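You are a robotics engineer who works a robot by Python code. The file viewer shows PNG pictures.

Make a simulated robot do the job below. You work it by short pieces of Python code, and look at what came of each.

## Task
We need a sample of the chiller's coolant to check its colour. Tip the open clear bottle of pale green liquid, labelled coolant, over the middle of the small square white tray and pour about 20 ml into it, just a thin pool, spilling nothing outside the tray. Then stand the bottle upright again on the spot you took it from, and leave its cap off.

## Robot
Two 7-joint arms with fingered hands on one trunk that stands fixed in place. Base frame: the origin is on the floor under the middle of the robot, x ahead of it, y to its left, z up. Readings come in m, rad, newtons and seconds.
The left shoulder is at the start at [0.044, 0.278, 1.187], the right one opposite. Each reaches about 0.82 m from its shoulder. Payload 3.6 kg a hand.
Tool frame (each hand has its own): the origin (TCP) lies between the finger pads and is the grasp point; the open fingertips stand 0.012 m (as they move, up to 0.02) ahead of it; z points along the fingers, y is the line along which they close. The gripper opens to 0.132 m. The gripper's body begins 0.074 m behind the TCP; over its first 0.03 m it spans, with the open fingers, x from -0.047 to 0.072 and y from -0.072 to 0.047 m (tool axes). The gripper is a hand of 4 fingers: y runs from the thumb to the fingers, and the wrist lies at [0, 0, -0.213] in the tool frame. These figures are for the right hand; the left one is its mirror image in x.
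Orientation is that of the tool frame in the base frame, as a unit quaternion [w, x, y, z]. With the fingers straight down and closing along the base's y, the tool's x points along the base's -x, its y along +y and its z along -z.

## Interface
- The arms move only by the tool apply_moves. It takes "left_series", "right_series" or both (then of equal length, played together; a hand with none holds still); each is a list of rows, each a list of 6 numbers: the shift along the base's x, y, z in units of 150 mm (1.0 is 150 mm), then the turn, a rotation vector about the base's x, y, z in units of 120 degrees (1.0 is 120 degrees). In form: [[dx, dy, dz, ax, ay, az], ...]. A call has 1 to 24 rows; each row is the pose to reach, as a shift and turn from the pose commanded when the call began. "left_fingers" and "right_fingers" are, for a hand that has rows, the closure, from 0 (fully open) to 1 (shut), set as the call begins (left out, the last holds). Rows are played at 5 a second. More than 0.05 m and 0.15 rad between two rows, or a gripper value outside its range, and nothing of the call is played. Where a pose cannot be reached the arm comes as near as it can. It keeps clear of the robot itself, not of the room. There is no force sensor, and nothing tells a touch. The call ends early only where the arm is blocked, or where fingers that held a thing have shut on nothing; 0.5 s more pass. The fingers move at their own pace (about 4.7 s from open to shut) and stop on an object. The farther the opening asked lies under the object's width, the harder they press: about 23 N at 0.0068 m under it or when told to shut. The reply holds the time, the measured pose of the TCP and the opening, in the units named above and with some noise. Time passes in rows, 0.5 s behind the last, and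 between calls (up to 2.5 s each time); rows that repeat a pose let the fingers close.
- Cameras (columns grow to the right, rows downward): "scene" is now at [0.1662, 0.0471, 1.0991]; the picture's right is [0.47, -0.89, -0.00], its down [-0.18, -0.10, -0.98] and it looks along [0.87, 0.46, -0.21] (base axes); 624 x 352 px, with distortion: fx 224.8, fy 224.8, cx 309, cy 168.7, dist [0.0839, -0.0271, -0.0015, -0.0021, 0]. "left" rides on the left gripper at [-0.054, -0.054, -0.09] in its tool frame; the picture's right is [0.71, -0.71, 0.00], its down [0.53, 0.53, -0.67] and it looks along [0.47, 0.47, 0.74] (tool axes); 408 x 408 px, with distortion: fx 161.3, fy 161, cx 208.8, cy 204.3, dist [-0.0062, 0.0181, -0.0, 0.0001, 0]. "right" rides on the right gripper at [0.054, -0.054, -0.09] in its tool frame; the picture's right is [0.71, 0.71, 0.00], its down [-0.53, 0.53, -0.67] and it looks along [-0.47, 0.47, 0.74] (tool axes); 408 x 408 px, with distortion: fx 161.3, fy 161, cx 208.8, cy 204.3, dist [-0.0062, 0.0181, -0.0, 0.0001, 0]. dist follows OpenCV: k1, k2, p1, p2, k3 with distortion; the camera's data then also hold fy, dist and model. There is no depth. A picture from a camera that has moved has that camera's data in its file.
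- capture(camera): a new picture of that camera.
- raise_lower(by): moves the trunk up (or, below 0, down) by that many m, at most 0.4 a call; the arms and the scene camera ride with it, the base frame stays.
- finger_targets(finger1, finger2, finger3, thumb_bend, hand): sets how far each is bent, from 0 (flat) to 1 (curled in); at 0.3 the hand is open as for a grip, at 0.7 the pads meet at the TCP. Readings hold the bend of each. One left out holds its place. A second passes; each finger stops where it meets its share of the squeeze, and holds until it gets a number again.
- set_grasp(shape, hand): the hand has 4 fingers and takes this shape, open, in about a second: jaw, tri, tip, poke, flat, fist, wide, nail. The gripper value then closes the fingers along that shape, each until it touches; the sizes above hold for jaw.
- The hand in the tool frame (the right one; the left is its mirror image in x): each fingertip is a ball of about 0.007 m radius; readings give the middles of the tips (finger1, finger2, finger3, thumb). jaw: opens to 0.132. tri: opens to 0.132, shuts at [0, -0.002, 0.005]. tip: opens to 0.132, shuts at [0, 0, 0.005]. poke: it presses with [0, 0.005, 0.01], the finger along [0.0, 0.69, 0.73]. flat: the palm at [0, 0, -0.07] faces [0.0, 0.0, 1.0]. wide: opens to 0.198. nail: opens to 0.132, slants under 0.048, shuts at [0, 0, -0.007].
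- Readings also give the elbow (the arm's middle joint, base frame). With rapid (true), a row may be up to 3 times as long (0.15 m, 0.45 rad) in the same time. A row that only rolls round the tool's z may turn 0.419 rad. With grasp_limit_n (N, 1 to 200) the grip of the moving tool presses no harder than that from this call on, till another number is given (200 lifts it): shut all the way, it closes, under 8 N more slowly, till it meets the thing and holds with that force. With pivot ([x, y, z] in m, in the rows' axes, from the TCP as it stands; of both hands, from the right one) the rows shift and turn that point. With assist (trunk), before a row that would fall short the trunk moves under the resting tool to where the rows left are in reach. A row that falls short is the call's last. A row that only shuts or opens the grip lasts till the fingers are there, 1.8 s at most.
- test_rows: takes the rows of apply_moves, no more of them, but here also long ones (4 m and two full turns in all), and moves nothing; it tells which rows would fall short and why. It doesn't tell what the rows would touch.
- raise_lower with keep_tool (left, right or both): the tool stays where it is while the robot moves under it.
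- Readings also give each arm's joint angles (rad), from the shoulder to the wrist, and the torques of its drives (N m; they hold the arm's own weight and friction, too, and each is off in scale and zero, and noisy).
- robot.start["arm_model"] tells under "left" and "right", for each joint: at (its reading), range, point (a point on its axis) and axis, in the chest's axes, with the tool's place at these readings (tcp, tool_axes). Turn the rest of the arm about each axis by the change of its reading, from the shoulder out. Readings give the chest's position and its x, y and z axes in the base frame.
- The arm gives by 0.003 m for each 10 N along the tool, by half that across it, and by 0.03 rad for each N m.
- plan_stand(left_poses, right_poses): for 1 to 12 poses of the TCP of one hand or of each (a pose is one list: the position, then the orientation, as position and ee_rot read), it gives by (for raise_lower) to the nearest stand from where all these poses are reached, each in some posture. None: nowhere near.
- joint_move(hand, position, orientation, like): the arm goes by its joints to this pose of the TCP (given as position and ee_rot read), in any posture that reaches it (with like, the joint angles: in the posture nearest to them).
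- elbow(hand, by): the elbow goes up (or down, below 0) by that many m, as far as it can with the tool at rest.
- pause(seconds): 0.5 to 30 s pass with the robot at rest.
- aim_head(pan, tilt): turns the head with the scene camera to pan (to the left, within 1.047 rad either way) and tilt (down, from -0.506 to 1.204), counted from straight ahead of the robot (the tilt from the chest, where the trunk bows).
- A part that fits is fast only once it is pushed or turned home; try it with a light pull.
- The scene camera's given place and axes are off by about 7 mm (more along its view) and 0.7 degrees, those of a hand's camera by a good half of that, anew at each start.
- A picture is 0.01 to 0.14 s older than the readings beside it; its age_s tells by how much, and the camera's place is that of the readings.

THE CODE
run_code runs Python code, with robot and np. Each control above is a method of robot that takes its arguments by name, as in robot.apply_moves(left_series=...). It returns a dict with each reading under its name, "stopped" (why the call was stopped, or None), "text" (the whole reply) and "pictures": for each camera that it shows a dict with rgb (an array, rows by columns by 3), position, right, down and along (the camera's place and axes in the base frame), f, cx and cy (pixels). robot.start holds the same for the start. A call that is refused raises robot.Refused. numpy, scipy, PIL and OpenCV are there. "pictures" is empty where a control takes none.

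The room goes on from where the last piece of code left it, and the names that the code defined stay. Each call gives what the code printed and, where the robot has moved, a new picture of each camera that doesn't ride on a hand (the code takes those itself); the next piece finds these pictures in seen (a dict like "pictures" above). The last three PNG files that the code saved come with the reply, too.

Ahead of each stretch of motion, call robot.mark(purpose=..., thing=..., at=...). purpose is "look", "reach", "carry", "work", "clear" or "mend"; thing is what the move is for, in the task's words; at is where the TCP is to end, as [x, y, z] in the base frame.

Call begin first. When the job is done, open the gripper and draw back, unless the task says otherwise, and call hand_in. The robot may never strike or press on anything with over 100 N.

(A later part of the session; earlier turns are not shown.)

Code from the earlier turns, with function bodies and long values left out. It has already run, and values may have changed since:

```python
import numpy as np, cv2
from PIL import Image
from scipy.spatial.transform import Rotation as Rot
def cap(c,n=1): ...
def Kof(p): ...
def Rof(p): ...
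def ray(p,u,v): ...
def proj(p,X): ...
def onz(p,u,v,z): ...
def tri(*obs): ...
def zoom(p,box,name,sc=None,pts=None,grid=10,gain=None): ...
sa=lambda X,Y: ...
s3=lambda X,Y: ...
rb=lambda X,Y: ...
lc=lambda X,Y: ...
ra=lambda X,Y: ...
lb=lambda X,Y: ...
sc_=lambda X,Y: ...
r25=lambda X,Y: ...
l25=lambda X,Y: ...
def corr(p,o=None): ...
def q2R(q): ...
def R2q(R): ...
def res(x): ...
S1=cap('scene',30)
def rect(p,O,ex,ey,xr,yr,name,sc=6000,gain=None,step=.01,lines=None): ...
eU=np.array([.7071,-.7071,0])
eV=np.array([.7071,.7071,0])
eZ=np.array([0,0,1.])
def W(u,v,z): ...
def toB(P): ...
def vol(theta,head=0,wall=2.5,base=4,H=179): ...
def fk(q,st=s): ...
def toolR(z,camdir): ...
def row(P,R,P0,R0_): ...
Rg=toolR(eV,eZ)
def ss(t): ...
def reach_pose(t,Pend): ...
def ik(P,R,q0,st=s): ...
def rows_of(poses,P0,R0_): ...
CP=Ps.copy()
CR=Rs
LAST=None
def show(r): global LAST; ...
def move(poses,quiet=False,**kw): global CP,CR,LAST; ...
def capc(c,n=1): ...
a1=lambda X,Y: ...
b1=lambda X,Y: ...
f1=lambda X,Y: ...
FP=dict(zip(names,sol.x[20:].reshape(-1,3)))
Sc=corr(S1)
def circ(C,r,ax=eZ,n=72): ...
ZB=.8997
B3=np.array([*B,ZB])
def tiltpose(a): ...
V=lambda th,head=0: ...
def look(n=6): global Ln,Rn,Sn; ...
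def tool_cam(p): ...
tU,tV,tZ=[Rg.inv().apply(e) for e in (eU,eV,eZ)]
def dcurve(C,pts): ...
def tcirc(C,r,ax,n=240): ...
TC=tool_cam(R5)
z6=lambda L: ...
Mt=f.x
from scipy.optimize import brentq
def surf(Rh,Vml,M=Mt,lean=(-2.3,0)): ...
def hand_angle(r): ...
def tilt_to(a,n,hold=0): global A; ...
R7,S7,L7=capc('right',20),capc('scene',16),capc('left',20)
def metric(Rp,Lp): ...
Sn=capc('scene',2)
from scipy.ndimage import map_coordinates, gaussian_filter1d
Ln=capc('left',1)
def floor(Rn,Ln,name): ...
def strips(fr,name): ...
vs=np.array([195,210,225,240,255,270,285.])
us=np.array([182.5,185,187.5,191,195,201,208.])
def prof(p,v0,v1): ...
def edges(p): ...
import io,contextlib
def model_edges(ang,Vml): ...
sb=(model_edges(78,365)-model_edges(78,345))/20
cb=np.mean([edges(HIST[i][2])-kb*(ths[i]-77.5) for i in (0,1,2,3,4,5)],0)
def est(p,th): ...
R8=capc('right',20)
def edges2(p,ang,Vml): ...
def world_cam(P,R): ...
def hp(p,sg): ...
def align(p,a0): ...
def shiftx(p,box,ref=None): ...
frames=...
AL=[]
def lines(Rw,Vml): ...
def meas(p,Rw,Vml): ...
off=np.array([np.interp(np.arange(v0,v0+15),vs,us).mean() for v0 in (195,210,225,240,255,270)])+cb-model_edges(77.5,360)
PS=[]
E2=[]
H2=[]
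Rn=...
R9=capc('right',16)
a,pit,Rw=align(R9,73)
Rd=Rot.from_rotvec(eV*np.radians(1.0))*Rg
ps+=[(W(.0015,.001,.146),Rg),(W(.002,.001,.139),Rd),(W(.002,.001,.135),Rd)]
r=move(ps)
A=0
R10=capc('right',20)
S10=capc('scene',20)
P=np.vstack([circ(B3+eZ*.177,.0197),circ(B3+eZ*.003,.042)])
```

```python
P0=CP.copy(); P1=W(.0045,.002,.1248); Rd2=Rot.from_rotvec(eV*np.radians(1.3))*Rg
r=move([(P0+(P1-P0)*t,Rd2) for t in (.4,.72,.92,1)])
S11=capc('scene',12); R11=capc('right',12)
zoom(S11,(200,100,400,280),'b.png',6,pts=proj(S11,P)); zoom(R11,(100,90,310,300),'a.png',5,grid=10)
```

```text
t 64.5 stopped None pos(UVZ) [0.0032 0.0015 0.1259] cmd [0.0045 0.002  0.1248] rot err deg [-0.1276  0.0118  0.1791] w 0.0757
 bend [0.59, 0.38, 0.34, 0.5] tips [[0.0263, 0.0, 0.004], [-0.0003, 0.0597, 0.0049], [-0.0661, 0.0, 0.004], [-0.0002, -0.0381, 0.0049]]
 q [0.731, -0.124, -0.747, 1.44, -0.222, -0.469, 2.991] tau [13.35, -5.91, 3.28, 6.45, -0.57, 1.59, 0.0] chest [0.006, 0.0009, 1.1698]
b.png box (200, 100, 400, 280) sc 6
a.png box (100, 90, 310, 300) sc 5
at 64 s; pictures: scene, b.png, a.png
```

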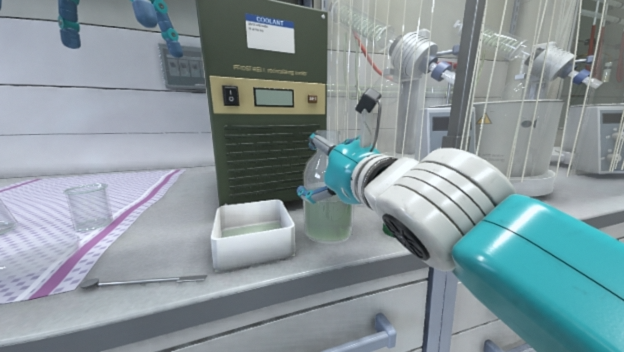

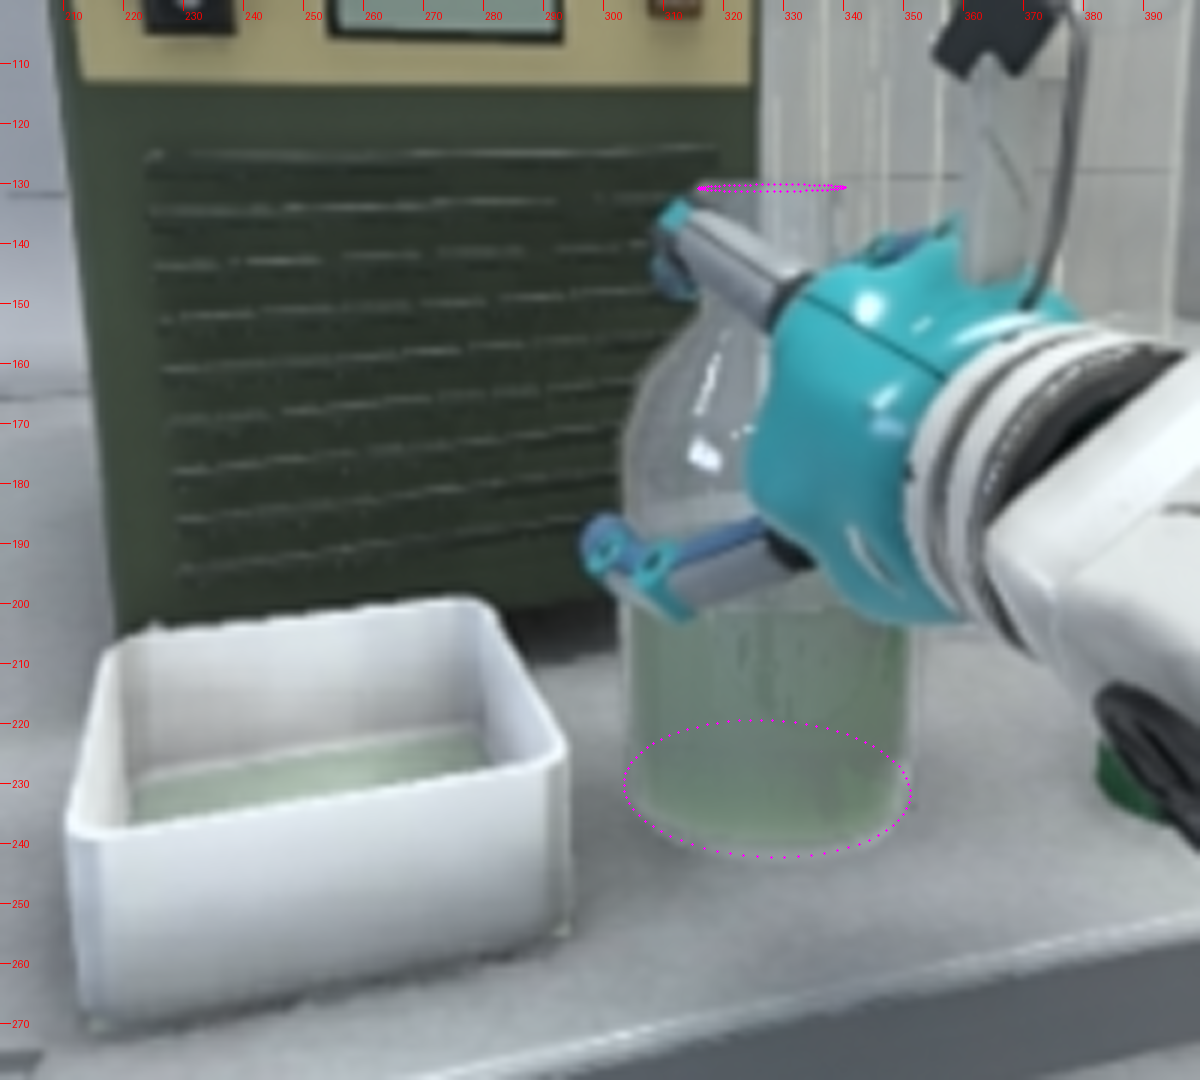

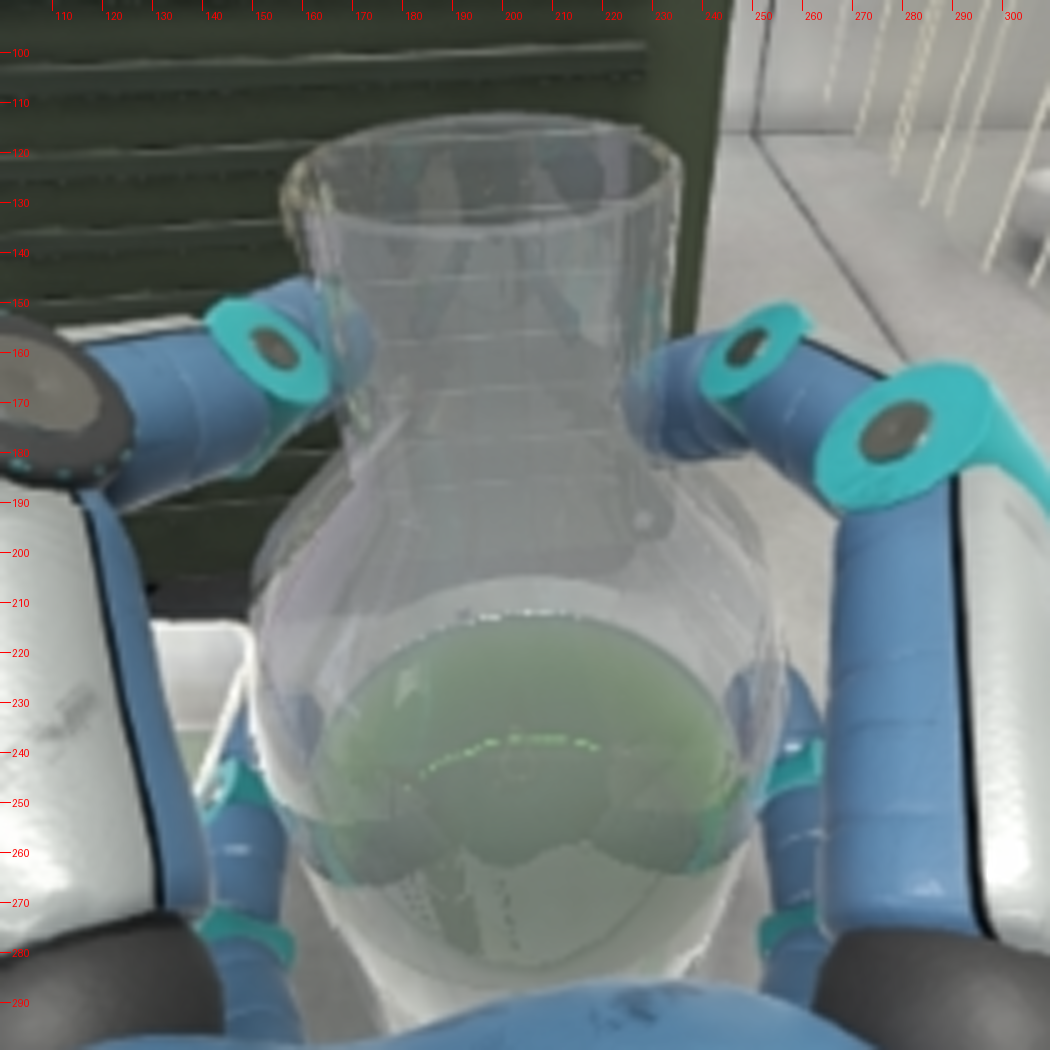

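```python
Pend=W(.02,-.125,.15)
robot.mark(purpose='clear',thing='bottle of coolant',at=[float(x) for x in Pend])
r=move([(W(.0045,.002,.1236),Rd2)]*12,right_fingers=0.17)
rad=np.linalg.norm(np.array(r['right_fingertips'])[:,:2],axis=1); print(rad)
if min(rad[1],rad[2])>.080 and min(rad[0],rad[3])>.055:
    P0=CP.copy(); b0=toB(P0); b1_=toB(Pend); ps=[]
    for t in np.linspace(0,1,11)[1:]:
        k=ss(t); k2=ss((k-.35)/.65); ps.append((W(b0[0]+(b1_[0]-b0[0])*k2,b0[1]+(b1_[1]-b0[1])*k,b0[2]+(b1_[2]-b0[2])*k2),Rd2))
    tx=robot.test_rows(right_series=rows_of(ps,CP,CR))['text']; print(tx)
    if 'every row' in tx: r=move(ps)
S12=capc('scene',30); R12=capc('right',20); L12=capc('left',10)
zoom(S12,(200,110,440,290),'a.png',6); zoom(R12,(0,0,408,408),'b.png',3,grid=20); zoom(S12,(292,122,366,252),'c.png',11,gain=(30,210),grid=5)
```

```text
t 67.3 stopped None pos(UVZ) [0.0033 0.0011 0.126 ] cmd [0.0045 0.002  0.1236] rot err deg [0.0099 0.427  0.1063] w 0.1696
 bend [0.14, 0.14, 0.0, 0.07] tips [[0.0887, 0.0012, -0.005], [0.0003, 0.0883, -0.0057], [-0.1014, -0.0007, -0.0146], [0.0005, -0.0893, -0.006]]
 q [0.73, -0.126, -0.744, 1.438, -0.22, -0.468, 2.993] tau [10.06, -2.54, 0.55, 2.72, -0.02, -0.04, -0.16] chest [0.0053, -0.0012, 1.1715]
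[0.0887 0.0883 0.1014 0.0893]
every row is in reach
right fingertips at the last pose, as now bent (base frame): [[0.492, 0.04, 1.113], [0.49, 0.042, 0.987], [0.387, 0.131, 0.981], [0.402, 0.129, 1.116]]
t 69.7 stopped None pos(UVZ) [ 0.0185 -0.1254  0.1509] cmd [ 0.02  -0.125  0.15 ] rot err deg [-0.1856 -0.0448  0.1225] w 0.1646
 bend [0.14, 0.14, 0.15, 0.07] tips [[0.0887, 0.0012, -0.005], [0.0003, 0.0883, -0.0057], [-0.0891, 0.0, -0.0054], [0.0005, -0.0893, -0.006]]
 q [0.375, -0.024, -0.677, 2.03, 0.033, -0.728, 2.557] tau [7.44, -4.49, 0.53, 3.72, -0.17, 0.76, 0.1] chest [0.0054, -0.0011, 1.1719]
a.png box (200, 110, 440, 290) sc 6
b.png box (0, 0, 408, 408) sc 3
c.png box (292, 122, 366, 252) sc 11
at 70 s; pictures: scene, a.png, b.png, c.png
```

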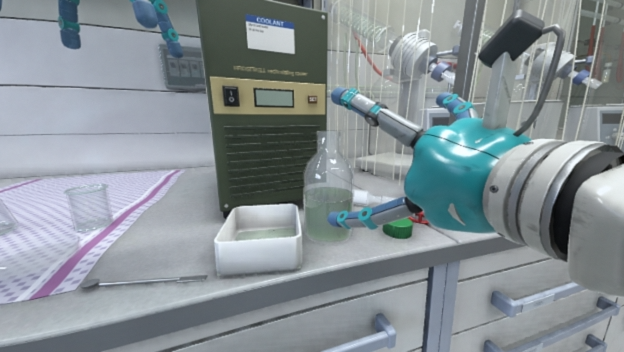

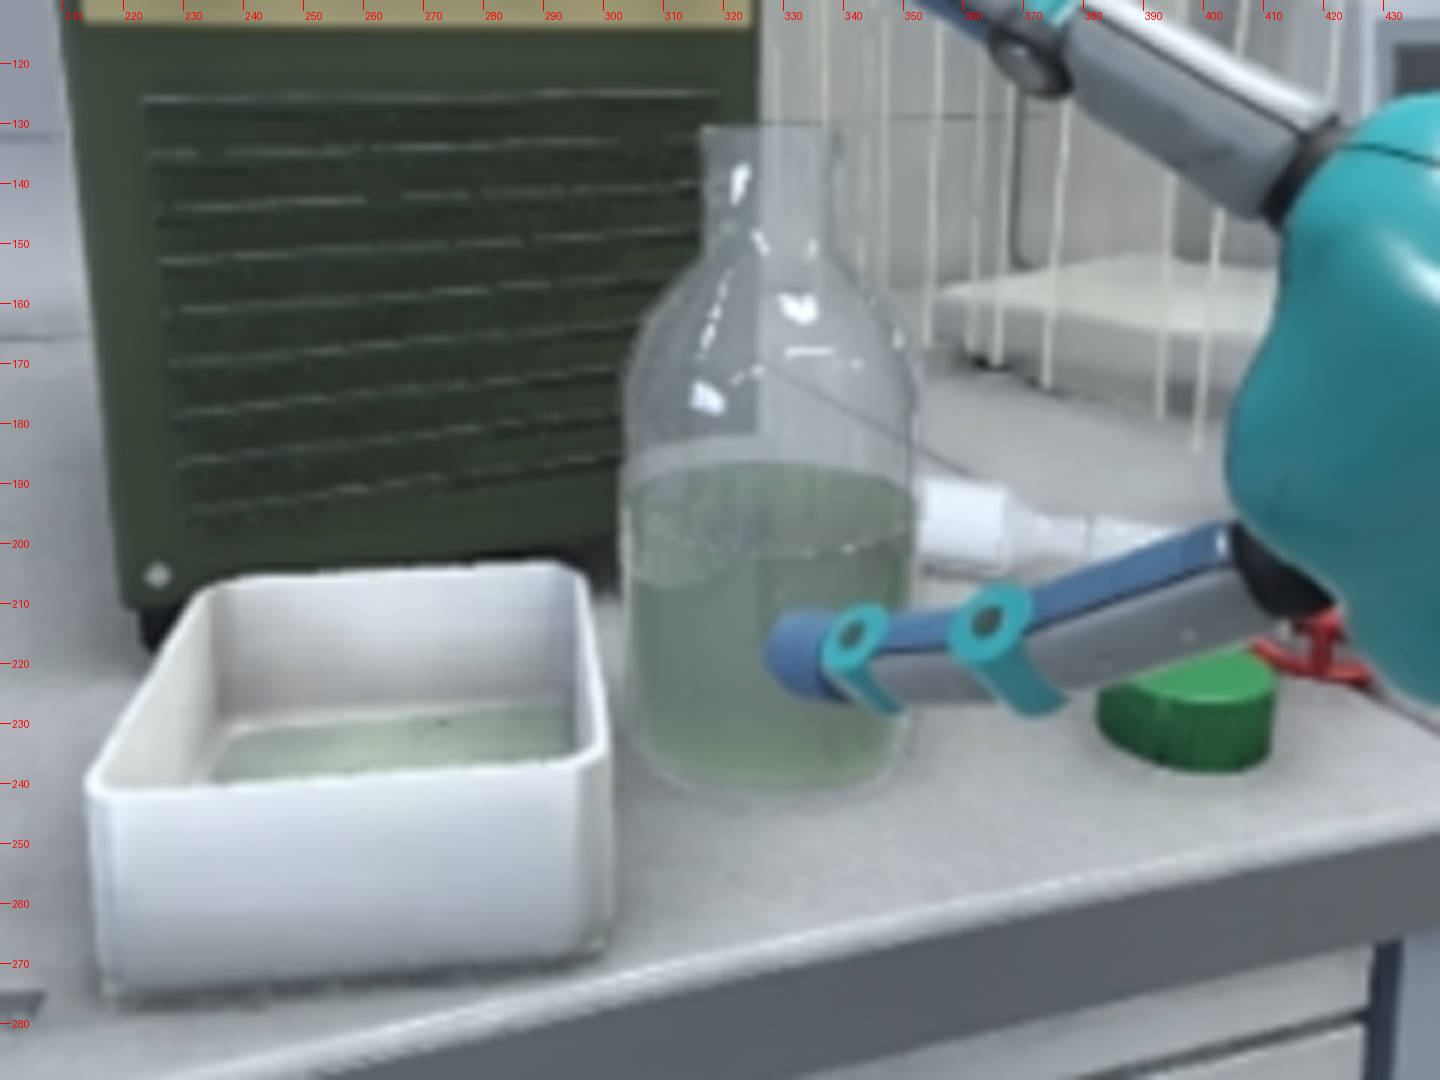

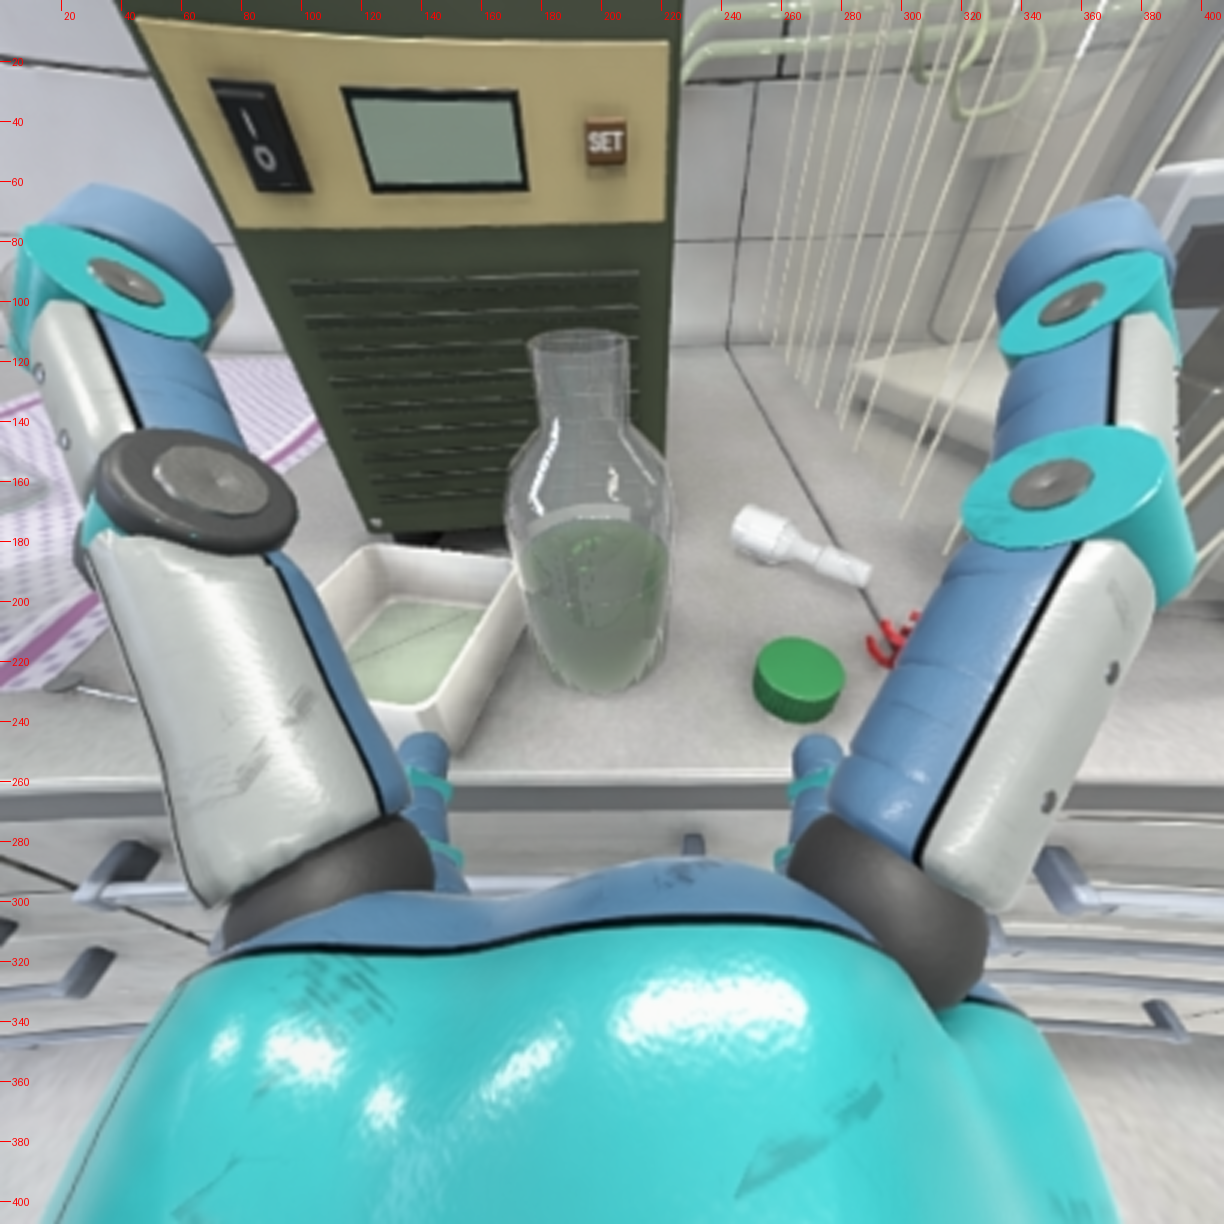

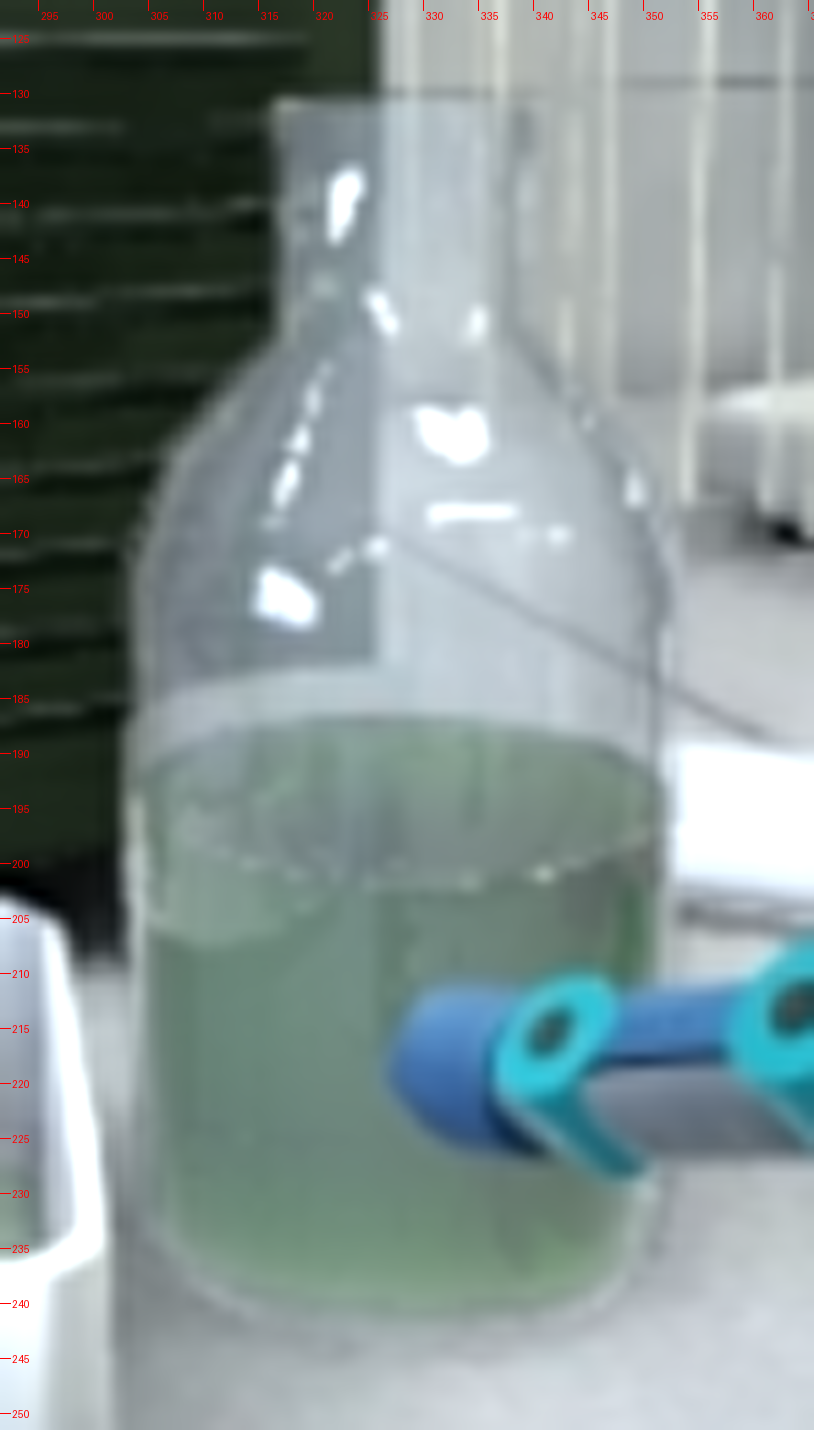

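```python
rect(R12,W(0,0,.048),eU,eV,(-.22,.06),(-.12,.10),'a.png',sc=4000,step=.02)
zoom(L12,(110,0,280,150),'b.png',7)
cs=[toB(onz(S12,200+X/6-.5,110+Y/6-.5,ZB+.048)) for X,Y in [(95,783),(598,757),(572,566),(215,586)]]
old=[toB(FP[n]) for n in('trayFL','trayFR','trayBR','trayBL')]
print(np.array(cs),np.mean(cs,0)-np.mean(old,0),np.degrees(Rot.align_vectors(cs-np.mean(cs,0),old-np.mean(old,0))[0].as_rotvec()))
def level(p,vb,vf):
    def f(z,sgn): 
        uv=proj(p,circ(B3+eZ*z,.0399,n=360)); return (uv[:,1].min()-vb) if sgn else (uv[:,1].max()-vf)
    return np.array([brentq(f,.05,.1,args=(k,)) for k in(1,0)])*1000
l0=level(Sc,184.5,199.0); l1=level(Sc,186.6,201.8); print(l0,l1,(l0-l1)*np.pi*39.9**2/1000)
ims=[cv2.resize(np.clip((p['rgb'][215:295,195:365]-70)*255/150,0,255),None,fx=8,fy=8,interpolation=cv2.INTER_CUBIC) for p in (S11,S12)]
Image.fromarray(np.clip(np.vstack(ims),0,255).astype(np.uint8)).save('c.png')
```

```text
b.png box (110, 0, 280, 150) sc 7
[[-0.1748 -0.0595  0.048 ]
 [-0.0731 -0.0839  0.048 ]
 [-0.0512  0.0288  0.048 ]
 [-0.1522  0.0474  0.048 ]] [ 0.0137 -0.0185 -0.0004] [ -0.1331   0.0281 -11.5715]
[75.9185 75.6433] [71.7783 71.079 ] [20.7069 22.8282]
at 70 s; pictures: a.png, b.png, c.png
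```

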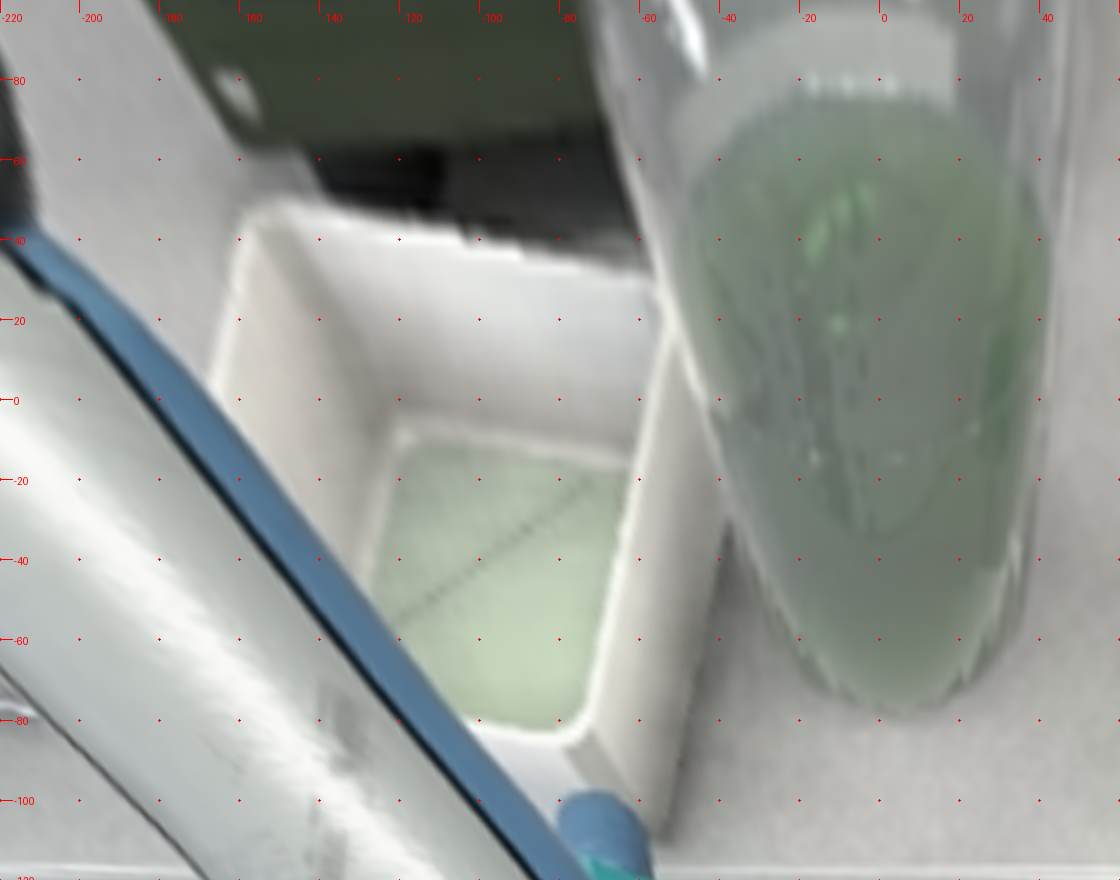

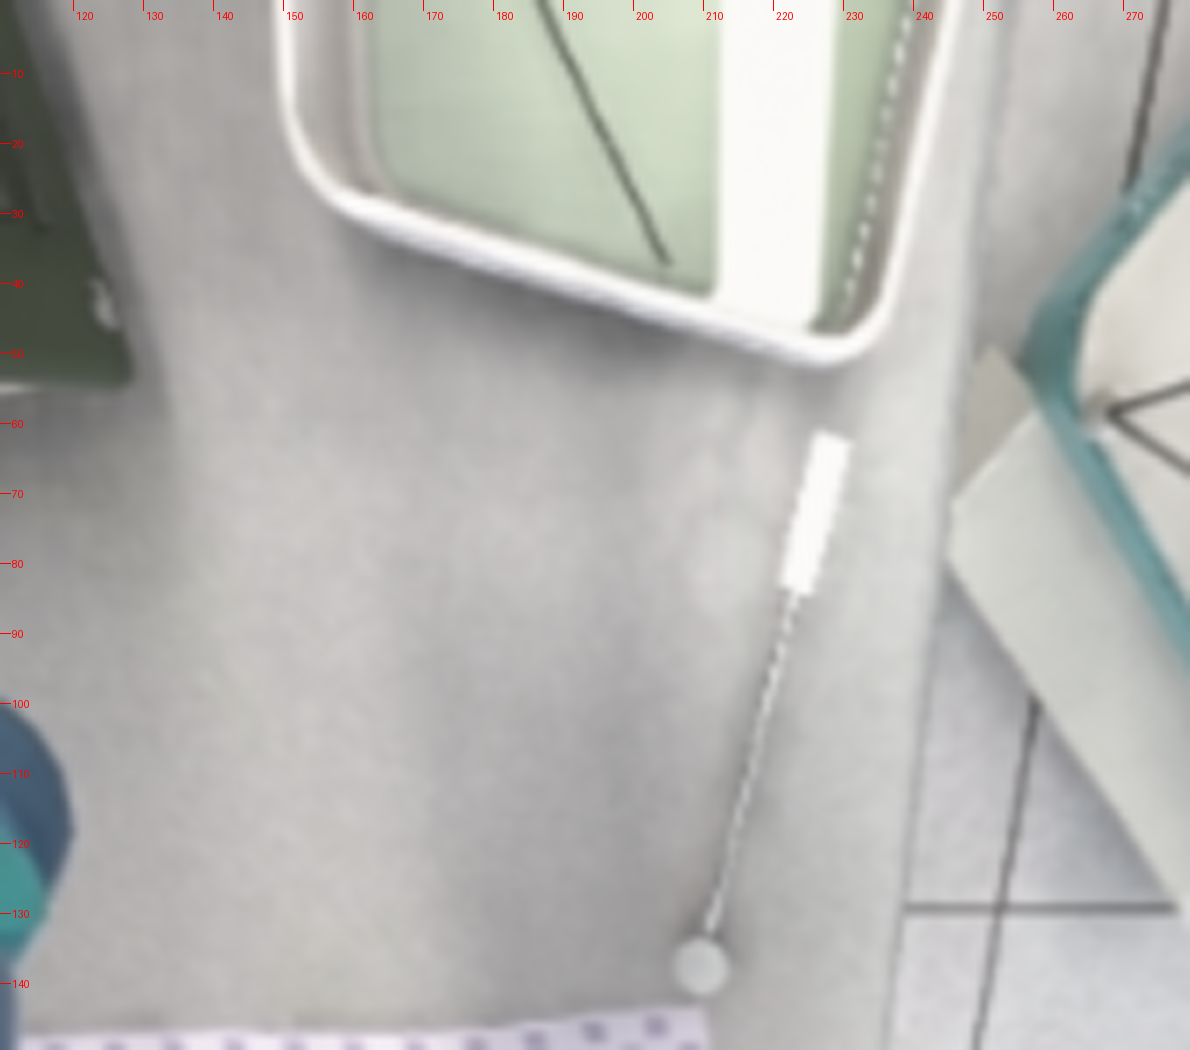

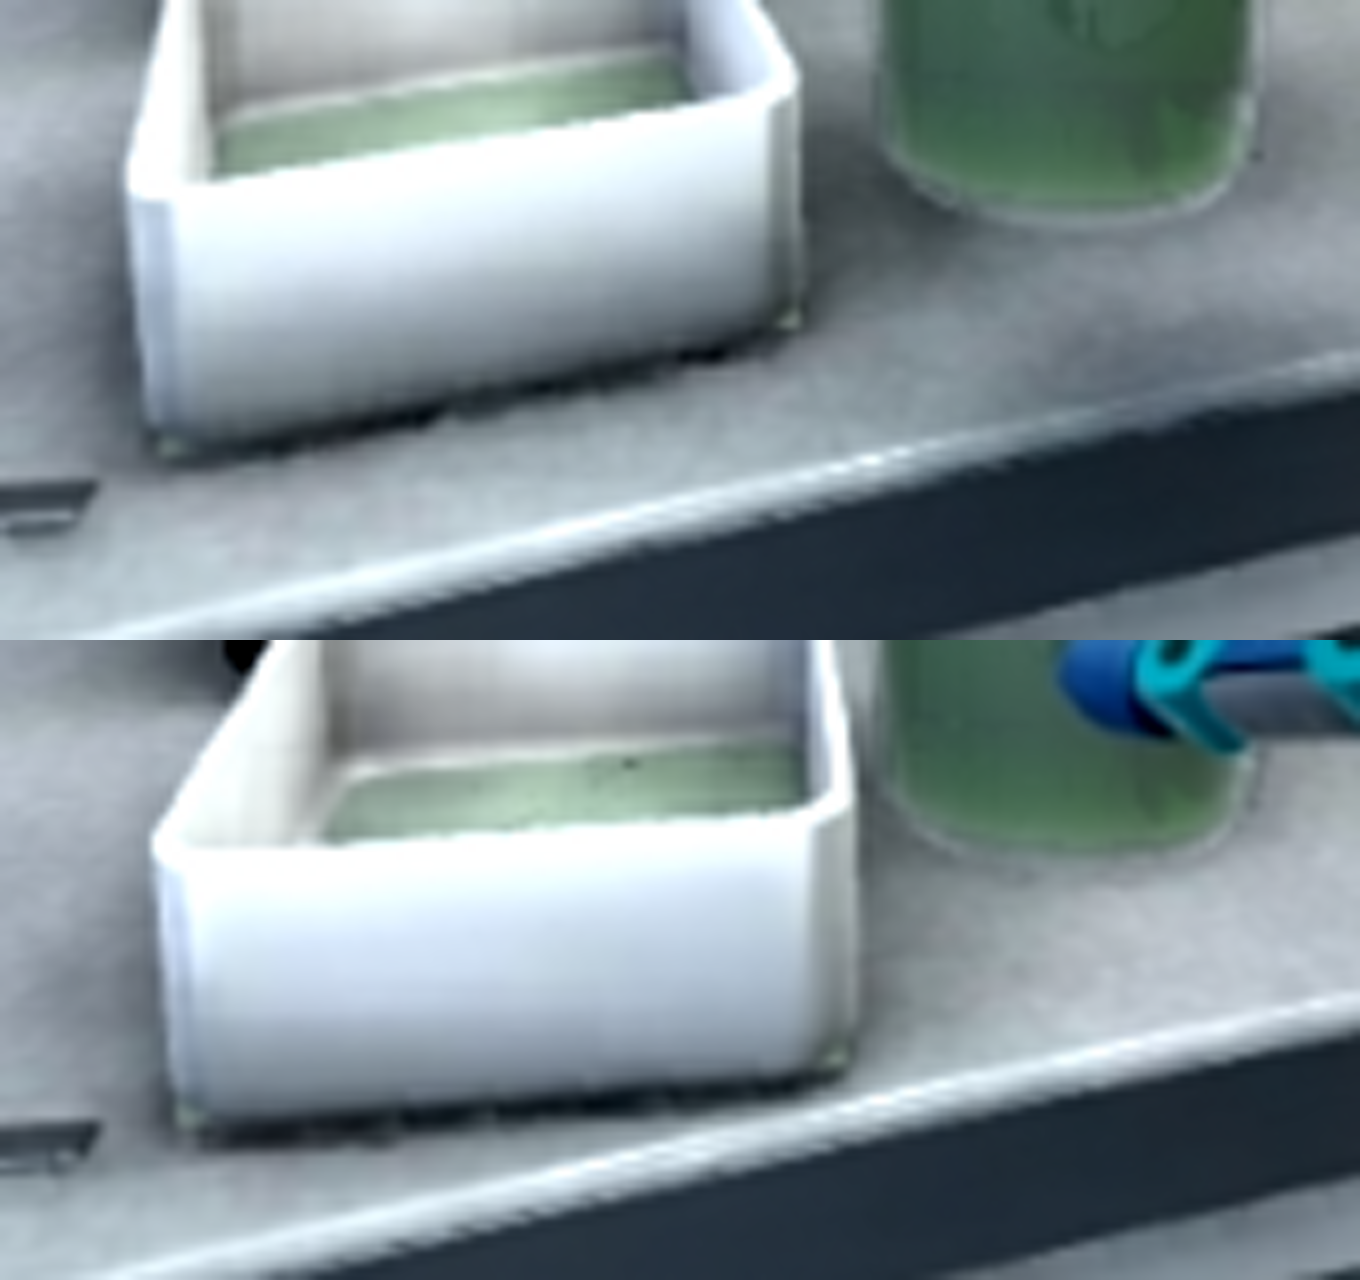

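```python
R13=capc('right',10); L13=capc('left',10); floor(R13,L13,'a.png')
tips=toB(np.array(LAST['right_position'])+q2R(LAST['right_ee_rot']).apply(LAST['right_fingertips'])); print(tips, np.linalg.norm(tips-cs[1],axis=1), np.linalg.norm(tips[:,:2],axis=1)-.042)
S13=capc('scene',20); g=np.median(S1['rgb'][150:330,20:200]/S13['rgb'][150:330,20:200],axis=(0,1))
Image.fromarray(np.clip(128+3*(S13['rgb']*g-S1['rgb']),0,255).astype(np.uint8)).resize((1560,880),Image.LANCZOS).save('b.png')
```

```text
[[ 0.0834 -0.1301  0.2114]
 [ 0.0798 -0.1312  0.0873]
 [-0.0458 -0.1312  0.0893]
 [-0.0428 -0.1314  0.2158]] [0.231  0.1648 0.0685 0.177 ] [0.1126 0.1116 0.097  0.0962]
at 70 s; pictures: a.png, b.png
```

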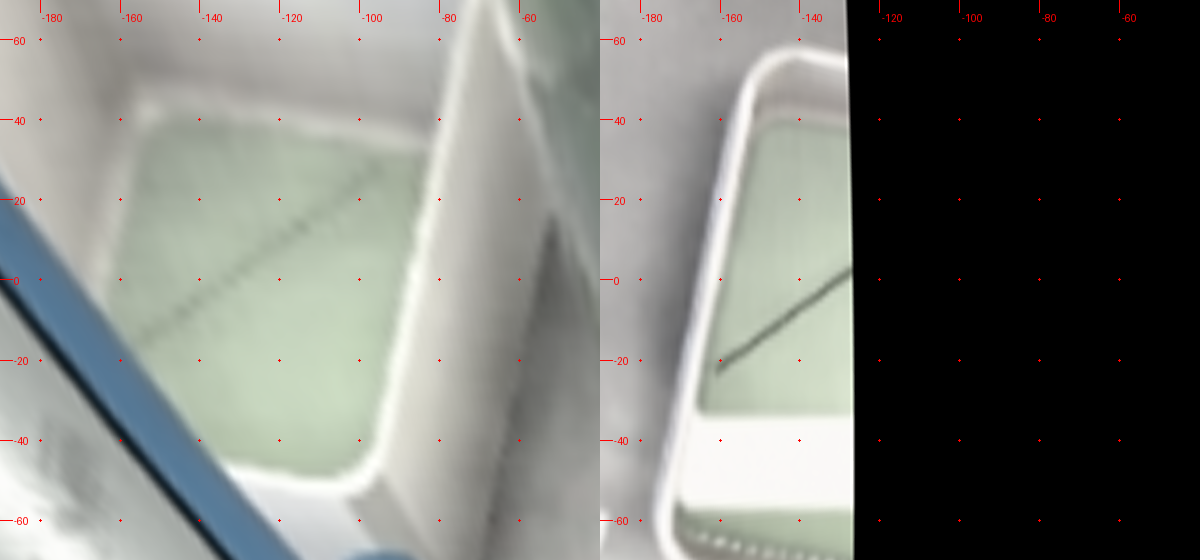

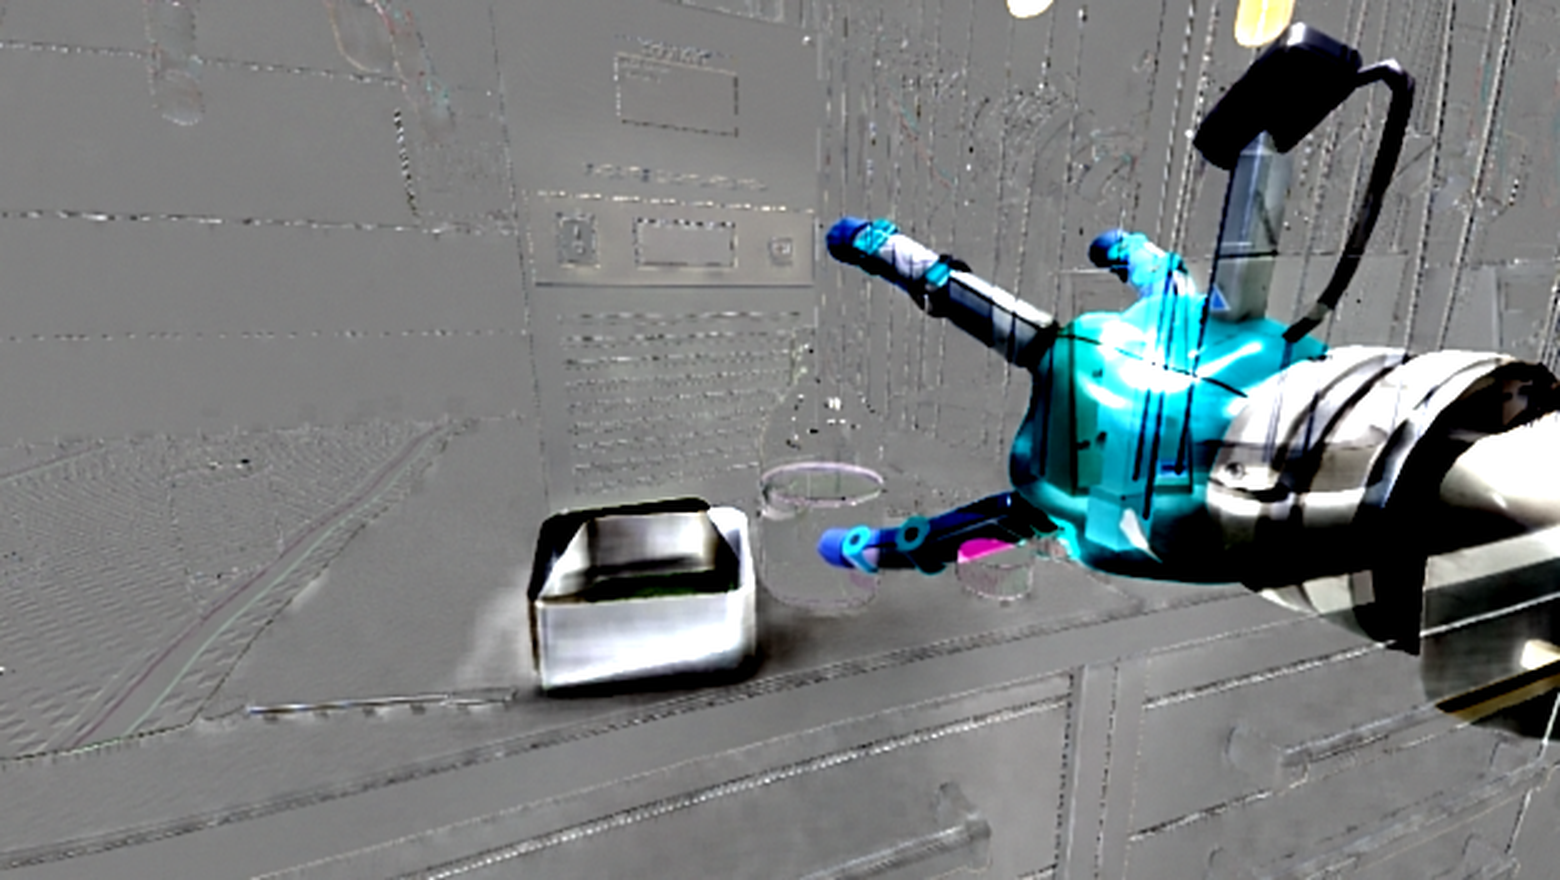

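Request:
hand_in()

```text
Handed in.
```

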